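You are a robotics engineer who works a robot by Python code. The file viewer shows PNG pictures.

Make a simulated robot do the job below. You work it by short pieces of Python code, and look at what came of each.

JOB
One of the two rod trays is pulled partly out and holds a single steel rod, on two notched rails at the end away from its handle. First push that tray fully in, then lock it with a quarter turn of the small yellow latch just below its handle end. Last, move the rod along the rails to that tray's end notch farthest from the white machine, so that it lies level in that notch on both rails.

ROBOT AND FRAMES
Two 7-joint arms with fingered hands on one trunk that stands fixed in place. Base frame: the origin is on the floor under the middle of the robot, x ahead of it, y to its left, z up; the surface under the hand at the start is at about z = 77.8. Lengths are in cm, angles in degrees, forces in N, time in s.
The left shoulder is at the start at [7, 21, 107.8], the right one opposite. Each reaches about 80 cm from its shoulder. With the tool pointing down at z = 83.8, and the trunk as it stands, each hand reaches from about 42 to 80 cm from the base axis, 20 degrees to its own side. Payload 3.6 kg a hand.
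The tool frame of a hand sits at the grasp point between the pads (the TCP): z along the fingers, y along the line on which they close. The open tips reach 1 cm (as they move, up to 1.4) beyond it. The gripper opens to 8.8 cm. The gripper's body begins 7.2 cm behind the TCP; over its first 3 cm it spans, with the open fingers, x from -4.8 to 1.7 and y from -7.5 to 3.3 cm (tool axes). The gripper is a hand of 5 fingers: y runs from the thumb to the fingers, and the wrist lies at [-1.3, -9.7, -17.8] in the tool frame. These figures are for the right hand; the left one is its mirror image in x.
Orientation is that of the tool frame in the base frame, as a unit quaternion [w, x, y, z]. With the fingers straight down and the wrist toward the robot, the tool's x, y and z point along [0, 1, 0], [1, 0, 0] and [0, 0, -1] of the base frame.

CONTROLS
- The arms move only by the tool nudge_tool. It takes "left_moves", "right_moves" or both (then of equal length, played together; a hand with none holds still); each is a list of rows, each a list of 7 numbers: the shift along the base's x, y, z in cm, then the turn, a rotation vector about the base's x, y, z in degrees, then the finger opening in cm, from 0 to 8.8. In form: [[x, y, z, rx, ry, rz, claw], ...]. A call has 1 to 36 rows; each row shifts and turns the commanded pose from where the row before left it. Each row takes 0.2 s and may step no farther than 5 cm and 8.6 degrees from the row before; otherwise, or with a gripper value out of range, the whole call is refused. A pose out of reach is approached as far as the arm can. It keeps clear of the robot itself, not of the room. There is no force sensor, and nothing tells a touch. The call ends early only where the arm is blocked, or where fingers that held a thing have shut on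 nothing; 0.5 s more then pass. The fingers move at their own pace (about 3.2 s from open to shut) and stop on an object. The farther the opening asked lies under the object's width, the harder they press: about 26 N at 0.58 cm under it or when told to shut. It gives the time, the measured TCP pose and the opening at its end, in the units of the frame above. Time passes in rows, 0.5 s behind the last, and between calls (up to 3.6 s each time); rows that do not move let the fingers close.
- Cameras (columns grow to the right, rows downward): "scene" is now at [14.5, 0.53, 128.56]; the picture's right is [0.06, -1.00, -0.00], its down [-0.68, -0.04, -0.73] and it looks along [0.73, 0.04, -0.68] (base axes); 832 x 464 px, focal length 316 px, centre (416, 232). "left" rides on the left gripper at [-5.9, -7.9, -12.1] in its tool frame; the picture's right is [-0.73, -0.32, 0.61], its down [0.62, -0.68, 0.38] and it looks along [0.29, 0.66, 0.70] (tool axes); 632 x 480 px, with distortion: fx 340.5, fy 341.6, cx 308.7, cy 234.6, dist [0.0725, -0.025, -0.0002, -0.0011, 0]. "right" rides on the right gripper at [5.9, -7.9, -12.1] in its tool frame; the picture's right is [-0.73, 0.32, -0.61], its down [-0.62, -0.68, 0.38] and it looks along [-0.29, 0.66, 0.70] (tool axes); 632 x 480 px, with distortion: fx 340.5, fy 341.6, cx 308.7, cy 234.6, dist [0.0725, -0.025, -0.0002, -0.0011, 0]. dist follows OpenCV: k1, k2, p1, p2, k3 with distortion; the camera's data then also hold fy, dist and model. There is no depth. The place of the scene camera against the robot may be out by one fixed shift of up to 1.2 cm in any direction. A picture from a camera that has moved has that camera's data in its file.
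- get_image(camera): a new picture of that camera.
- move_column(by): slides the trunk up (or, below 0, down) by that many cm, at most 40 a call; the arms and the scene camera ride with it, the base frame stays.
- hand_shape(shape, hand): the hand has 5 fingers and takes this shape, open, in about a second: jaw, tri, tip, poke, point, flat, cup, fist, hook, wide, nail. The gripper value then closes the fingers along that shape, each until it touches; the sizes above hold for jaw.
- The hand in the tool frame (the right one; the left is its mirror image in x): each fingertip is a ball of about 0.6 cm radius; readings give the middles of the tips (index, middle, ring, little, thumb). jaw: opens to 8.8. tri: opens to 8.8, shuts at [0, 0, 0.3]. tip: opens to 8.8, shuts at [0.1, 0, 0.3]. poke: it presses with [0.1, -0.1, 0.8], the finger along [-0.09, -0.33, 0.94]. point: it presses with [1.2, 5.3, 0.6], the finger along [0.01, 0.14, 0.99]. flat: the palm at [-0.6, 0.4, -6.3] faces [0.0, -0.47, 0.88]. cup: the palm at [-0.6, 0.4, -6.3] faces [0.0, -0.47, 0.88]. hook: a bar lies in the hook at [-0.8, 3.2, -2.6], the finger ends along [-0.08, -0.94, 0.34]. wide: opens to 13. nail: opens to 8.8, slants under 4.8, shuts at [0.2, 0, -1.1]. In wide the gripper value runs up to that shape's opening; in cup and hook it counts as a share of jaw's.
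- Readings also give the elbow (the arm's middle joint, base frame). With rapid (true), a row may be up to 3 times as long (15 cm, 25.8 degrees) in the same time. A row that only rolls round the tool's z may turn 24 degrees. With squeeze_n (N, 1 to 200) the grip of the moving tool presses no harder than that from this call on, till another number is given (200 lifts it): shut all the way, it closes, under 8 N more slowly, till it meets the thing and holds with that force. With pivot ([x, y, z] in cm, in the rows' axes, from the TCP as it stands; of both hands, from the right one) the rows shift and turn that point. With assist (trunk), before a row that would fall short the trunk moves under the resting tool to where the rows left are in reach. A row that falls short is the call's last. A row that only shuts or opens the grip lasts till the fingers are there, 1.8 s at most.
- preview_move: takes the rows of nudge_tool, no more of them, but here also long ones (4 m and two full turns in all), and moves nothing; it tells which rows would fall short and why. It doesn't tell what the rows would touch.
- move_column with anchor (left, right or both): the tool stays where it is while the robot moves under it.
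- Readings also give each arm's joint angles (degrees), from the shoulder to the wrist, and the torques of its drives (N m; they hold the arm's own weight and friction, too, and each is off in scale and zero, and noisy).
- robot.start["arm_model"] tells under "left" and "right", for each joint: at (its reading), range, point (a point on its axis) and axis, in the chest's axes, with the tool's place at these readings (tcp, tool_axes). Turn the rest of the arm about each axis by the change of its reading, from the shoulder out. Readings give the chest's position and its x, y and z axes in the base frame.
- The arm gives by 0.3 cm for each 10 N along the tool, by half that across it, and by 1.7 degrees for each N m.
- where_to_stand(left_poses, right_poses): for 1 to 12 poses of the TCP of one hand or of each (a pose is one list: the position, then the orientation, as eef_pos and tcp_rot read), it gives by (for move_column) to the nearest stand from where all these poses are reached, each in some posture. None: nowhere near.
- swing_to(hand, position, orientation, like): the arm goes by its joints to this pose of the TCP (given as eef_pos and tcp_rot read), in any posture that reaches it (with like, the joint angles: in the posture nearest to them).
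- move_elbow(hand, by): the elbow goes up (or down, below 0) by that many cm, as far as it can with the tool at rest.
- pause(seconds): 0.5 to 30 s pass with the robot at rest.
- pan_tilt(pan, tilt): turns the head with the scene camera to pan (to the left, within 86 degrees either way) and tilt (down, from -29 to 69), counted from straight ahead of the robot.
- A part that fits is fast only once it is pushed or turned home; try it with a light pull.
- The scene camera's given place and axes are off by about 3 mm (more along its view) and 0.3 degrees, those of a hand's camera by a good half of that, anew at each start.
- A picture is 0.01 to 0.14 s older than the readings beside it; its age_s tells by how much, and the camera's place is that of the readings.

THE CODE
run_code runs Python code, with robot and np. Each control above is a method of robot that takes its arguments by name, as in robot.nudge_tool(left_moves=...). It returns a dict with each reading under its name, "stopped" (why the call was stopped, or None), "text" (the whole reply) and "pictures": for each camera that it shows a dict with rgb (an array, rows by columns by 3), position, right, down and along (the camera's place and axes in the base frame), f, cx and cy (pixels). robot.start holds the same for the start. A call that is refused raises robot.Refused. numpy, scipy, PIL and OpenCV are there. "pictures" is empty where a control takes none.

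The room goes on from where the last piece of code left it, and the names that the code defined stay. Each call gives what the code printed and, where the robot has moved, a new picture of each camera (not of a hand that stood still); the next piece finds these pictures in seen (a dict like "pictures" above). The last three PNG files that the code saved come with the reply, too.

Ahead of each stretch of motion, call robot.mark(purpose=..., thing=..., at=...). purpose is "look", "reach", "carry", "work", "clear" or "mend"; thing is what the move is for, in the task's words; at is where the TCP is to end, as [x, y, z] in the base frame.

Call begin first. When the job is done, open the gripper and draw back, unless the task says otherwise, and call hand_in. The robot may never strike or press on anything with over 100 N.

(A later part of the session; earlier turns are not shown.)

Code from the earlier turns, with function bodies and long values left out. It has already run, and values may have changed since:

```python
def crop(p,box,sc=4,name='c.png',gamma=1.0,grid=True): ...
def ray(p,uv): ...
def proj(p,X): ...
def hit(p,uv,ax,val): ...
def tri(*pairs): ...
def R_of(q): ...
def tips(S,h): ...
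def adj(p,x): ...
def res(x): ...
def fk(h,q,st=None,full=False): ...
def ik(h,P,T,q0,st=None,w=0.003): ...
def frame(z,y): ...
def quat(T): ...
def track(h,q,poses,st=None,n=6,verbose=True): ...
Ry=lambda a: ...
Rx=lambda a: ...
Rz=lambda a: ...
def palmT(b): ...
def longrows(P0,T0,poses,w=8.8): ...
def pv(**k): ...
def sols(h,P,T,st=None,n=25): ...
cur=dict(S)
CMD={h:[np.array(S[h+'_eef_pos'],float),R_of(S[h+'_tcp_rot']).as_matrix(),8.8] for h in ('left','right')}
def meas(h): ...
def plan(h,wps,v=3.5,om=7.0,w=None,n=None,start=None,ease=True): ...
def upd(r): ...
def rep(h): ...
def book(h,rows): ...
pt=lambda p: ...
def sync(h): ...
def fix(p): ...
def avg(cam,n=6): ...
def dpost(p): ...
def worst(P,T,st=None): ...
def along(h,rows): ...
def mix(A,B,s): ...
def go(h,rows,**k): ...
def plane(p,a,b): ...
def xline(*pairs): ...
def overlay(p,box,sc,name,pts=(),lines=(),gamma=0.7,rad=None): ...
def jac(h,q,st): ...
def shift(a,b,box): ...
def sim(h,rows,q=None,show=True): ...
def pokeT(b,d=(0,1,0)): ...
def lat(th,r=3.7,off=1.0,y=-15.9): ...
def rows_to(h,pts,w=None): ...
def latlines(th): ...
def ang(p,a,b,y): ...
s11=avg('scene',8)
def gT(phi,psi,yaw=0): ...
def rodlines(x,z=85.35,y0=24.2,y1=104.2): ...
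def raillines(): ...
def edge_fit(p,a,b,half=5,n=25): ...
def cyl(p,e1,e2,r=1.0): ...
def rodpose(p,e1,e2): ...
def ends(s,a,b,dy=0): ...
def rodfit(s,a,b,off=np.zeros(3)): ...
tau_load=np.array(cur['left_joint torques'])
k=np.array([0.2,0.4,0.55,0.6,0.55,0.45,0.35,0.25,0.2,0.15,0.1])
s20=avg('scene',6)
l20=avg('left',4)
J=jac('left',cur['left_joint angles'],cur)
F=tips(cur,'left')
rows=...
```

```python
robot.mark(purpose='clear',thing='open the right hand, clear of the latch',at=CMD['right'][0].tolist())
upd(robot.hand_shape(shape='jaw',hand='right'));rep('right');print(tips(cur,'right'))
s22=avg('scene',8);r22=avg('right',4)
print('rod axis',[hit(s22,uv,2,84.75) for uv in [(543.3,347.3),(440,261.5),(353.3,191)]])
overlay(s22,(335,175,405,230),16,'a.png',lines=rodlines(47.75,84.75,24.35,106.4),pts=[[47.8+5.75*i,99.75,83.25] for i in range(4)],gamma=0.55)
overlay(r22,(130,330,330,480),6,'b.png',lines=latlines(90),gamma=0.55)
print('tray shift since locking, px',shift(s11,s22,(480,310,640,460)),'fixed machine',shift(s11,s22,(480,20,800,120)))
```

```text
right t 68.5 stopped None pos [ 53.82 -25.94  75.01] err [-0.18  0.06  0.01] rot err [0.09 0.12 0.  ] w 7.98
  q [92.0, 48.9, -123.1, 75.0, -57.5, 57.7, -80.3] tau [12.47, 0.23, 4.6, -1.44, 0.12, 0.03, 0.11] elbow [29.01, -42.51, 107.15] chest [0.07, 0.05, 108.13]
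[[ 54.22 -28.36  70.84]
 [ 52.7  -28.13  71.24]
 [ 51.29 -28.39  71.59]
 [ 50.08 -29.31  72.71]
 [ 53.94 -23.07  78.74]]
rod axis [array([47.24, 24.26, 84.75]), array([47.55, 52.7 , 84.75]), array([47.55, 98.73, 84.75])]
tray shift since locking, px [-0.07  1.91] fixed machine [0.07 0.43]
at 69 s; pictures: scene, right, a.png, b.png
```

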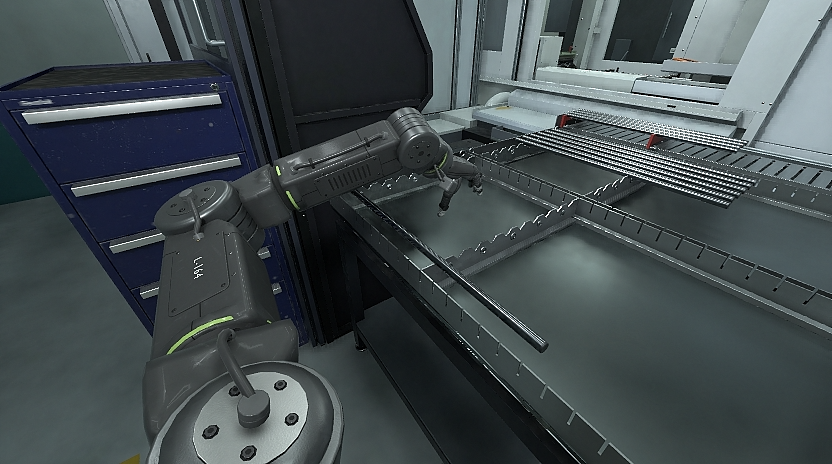

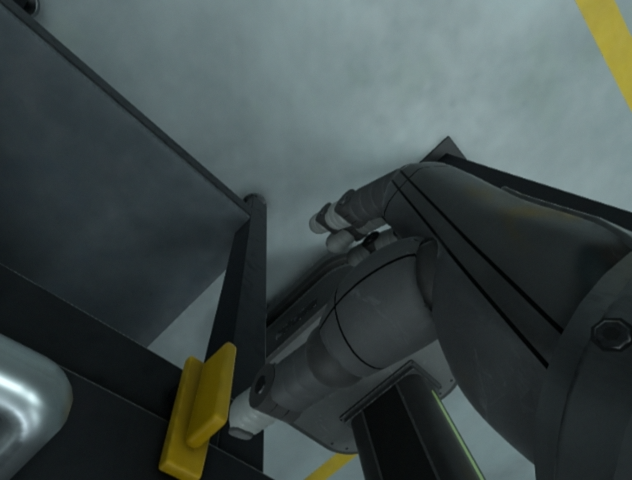

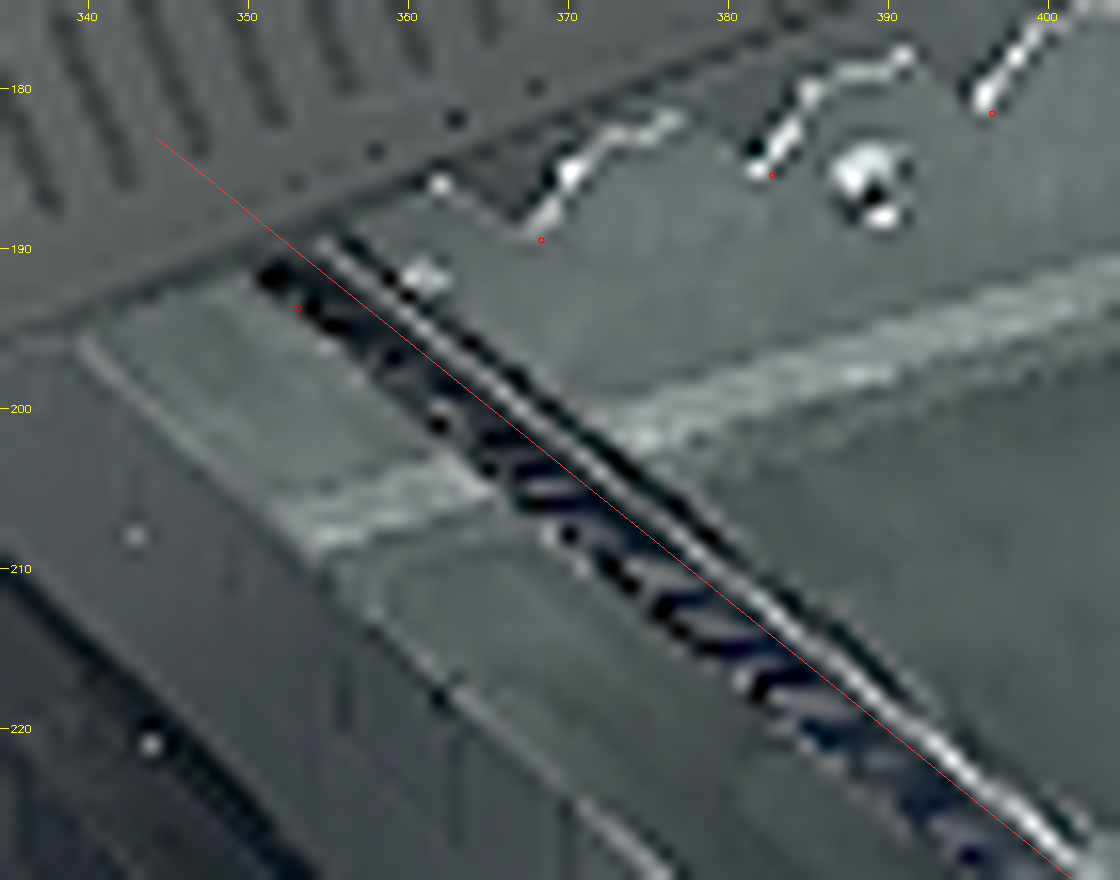

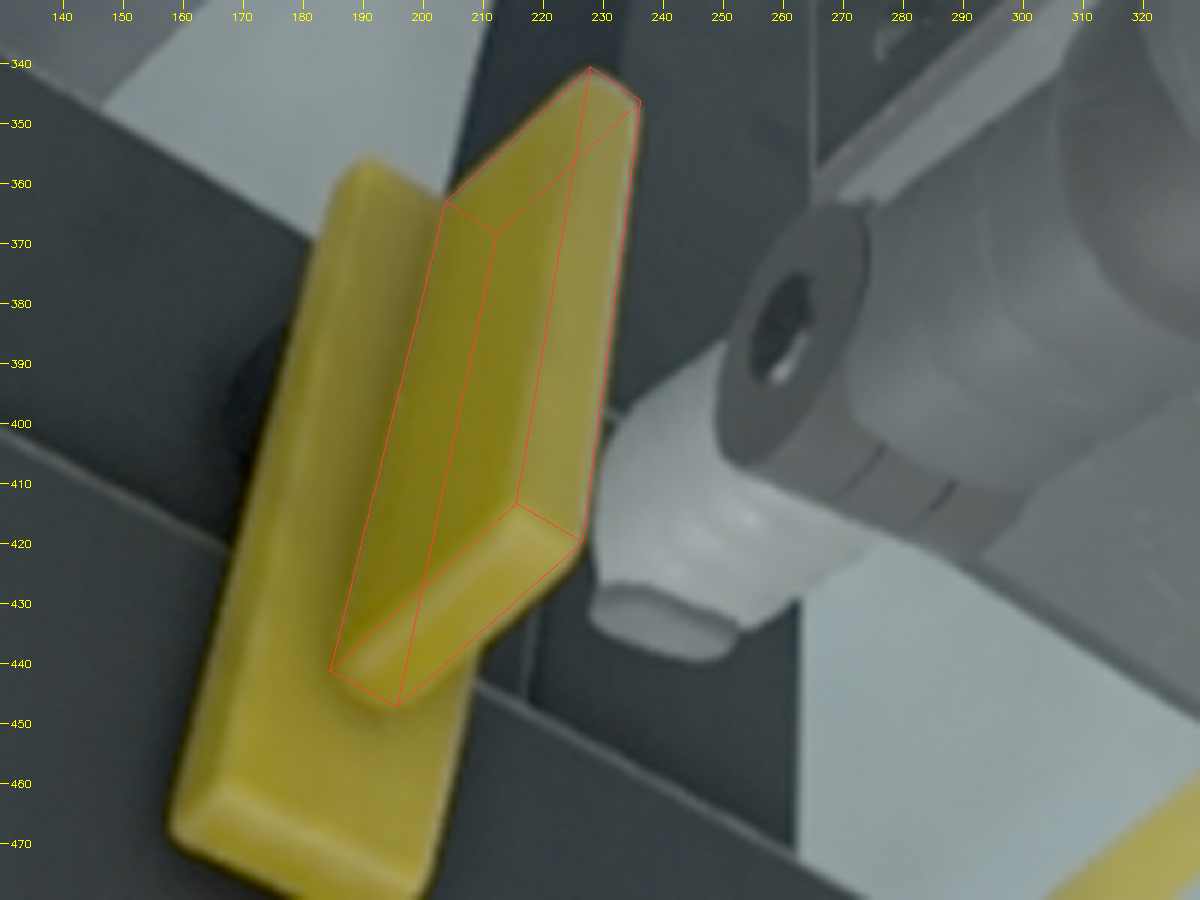

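```python
rows=plan('right',[([56,-32.5,78],CMD['right'][1])],v=2.0,w=8.8)
t=pv(right_moves=rows);o=sim('right',rows,show=False);m=min(dpost(a[2][3]) for a in o);wm=min(worst(*a)[0] for a in along('right',rows));print(t,m,wm)
if t.startswith('every') and m>9.5 and wm>7:
    robot.mark(purpose='clear',thing='draw back from the tray handle and latch',at=[56,-32.5,78])
    go('right',rows)
```

```text
every row is in reach 11.73251970649122 9.4
right t 71.1 stopped None pos [ 55.87 -32.5   78.04] err [-0.13  0.    0.04] rot err [0.09 0.12 0.  ] w 8.25
  q [91.7, 50.0, -119.5, 61.9, -54.3, 67.8, -91.5] tau [12.18, -0.38, 4.46, -1.97, 0.23, 0.09, 0.08] elbow [28.62, -43.17, 107.47] chest [0.07, 0.04, 108.13]
  post clearance 11.1
at 71 s; pictures: scene, right
```

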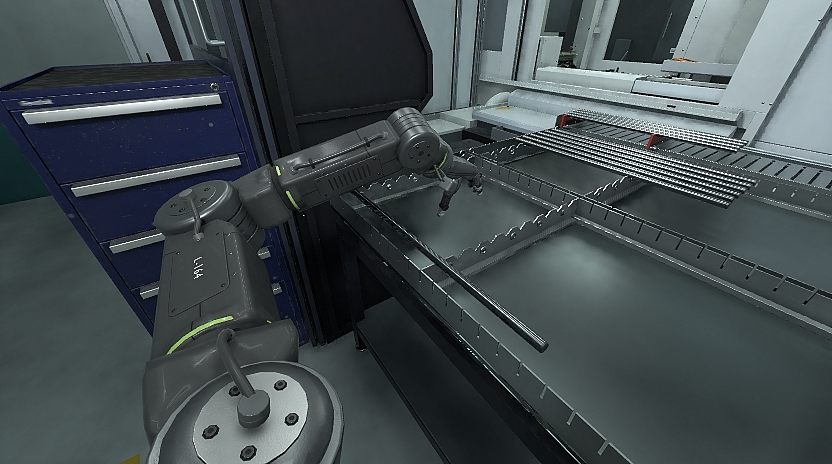

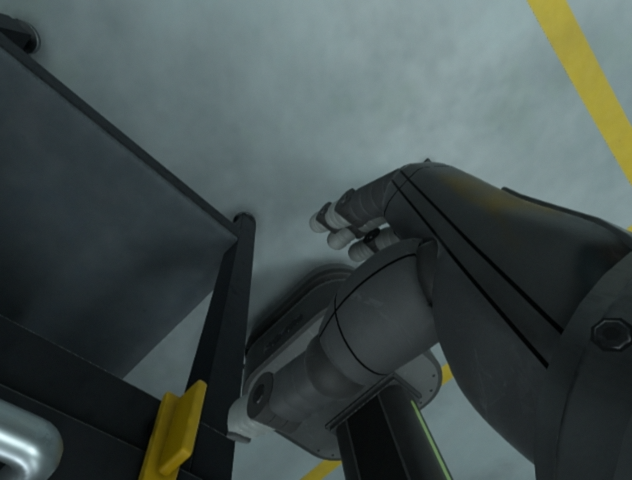

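Request:
hand_in()

```text
Handed in.
```

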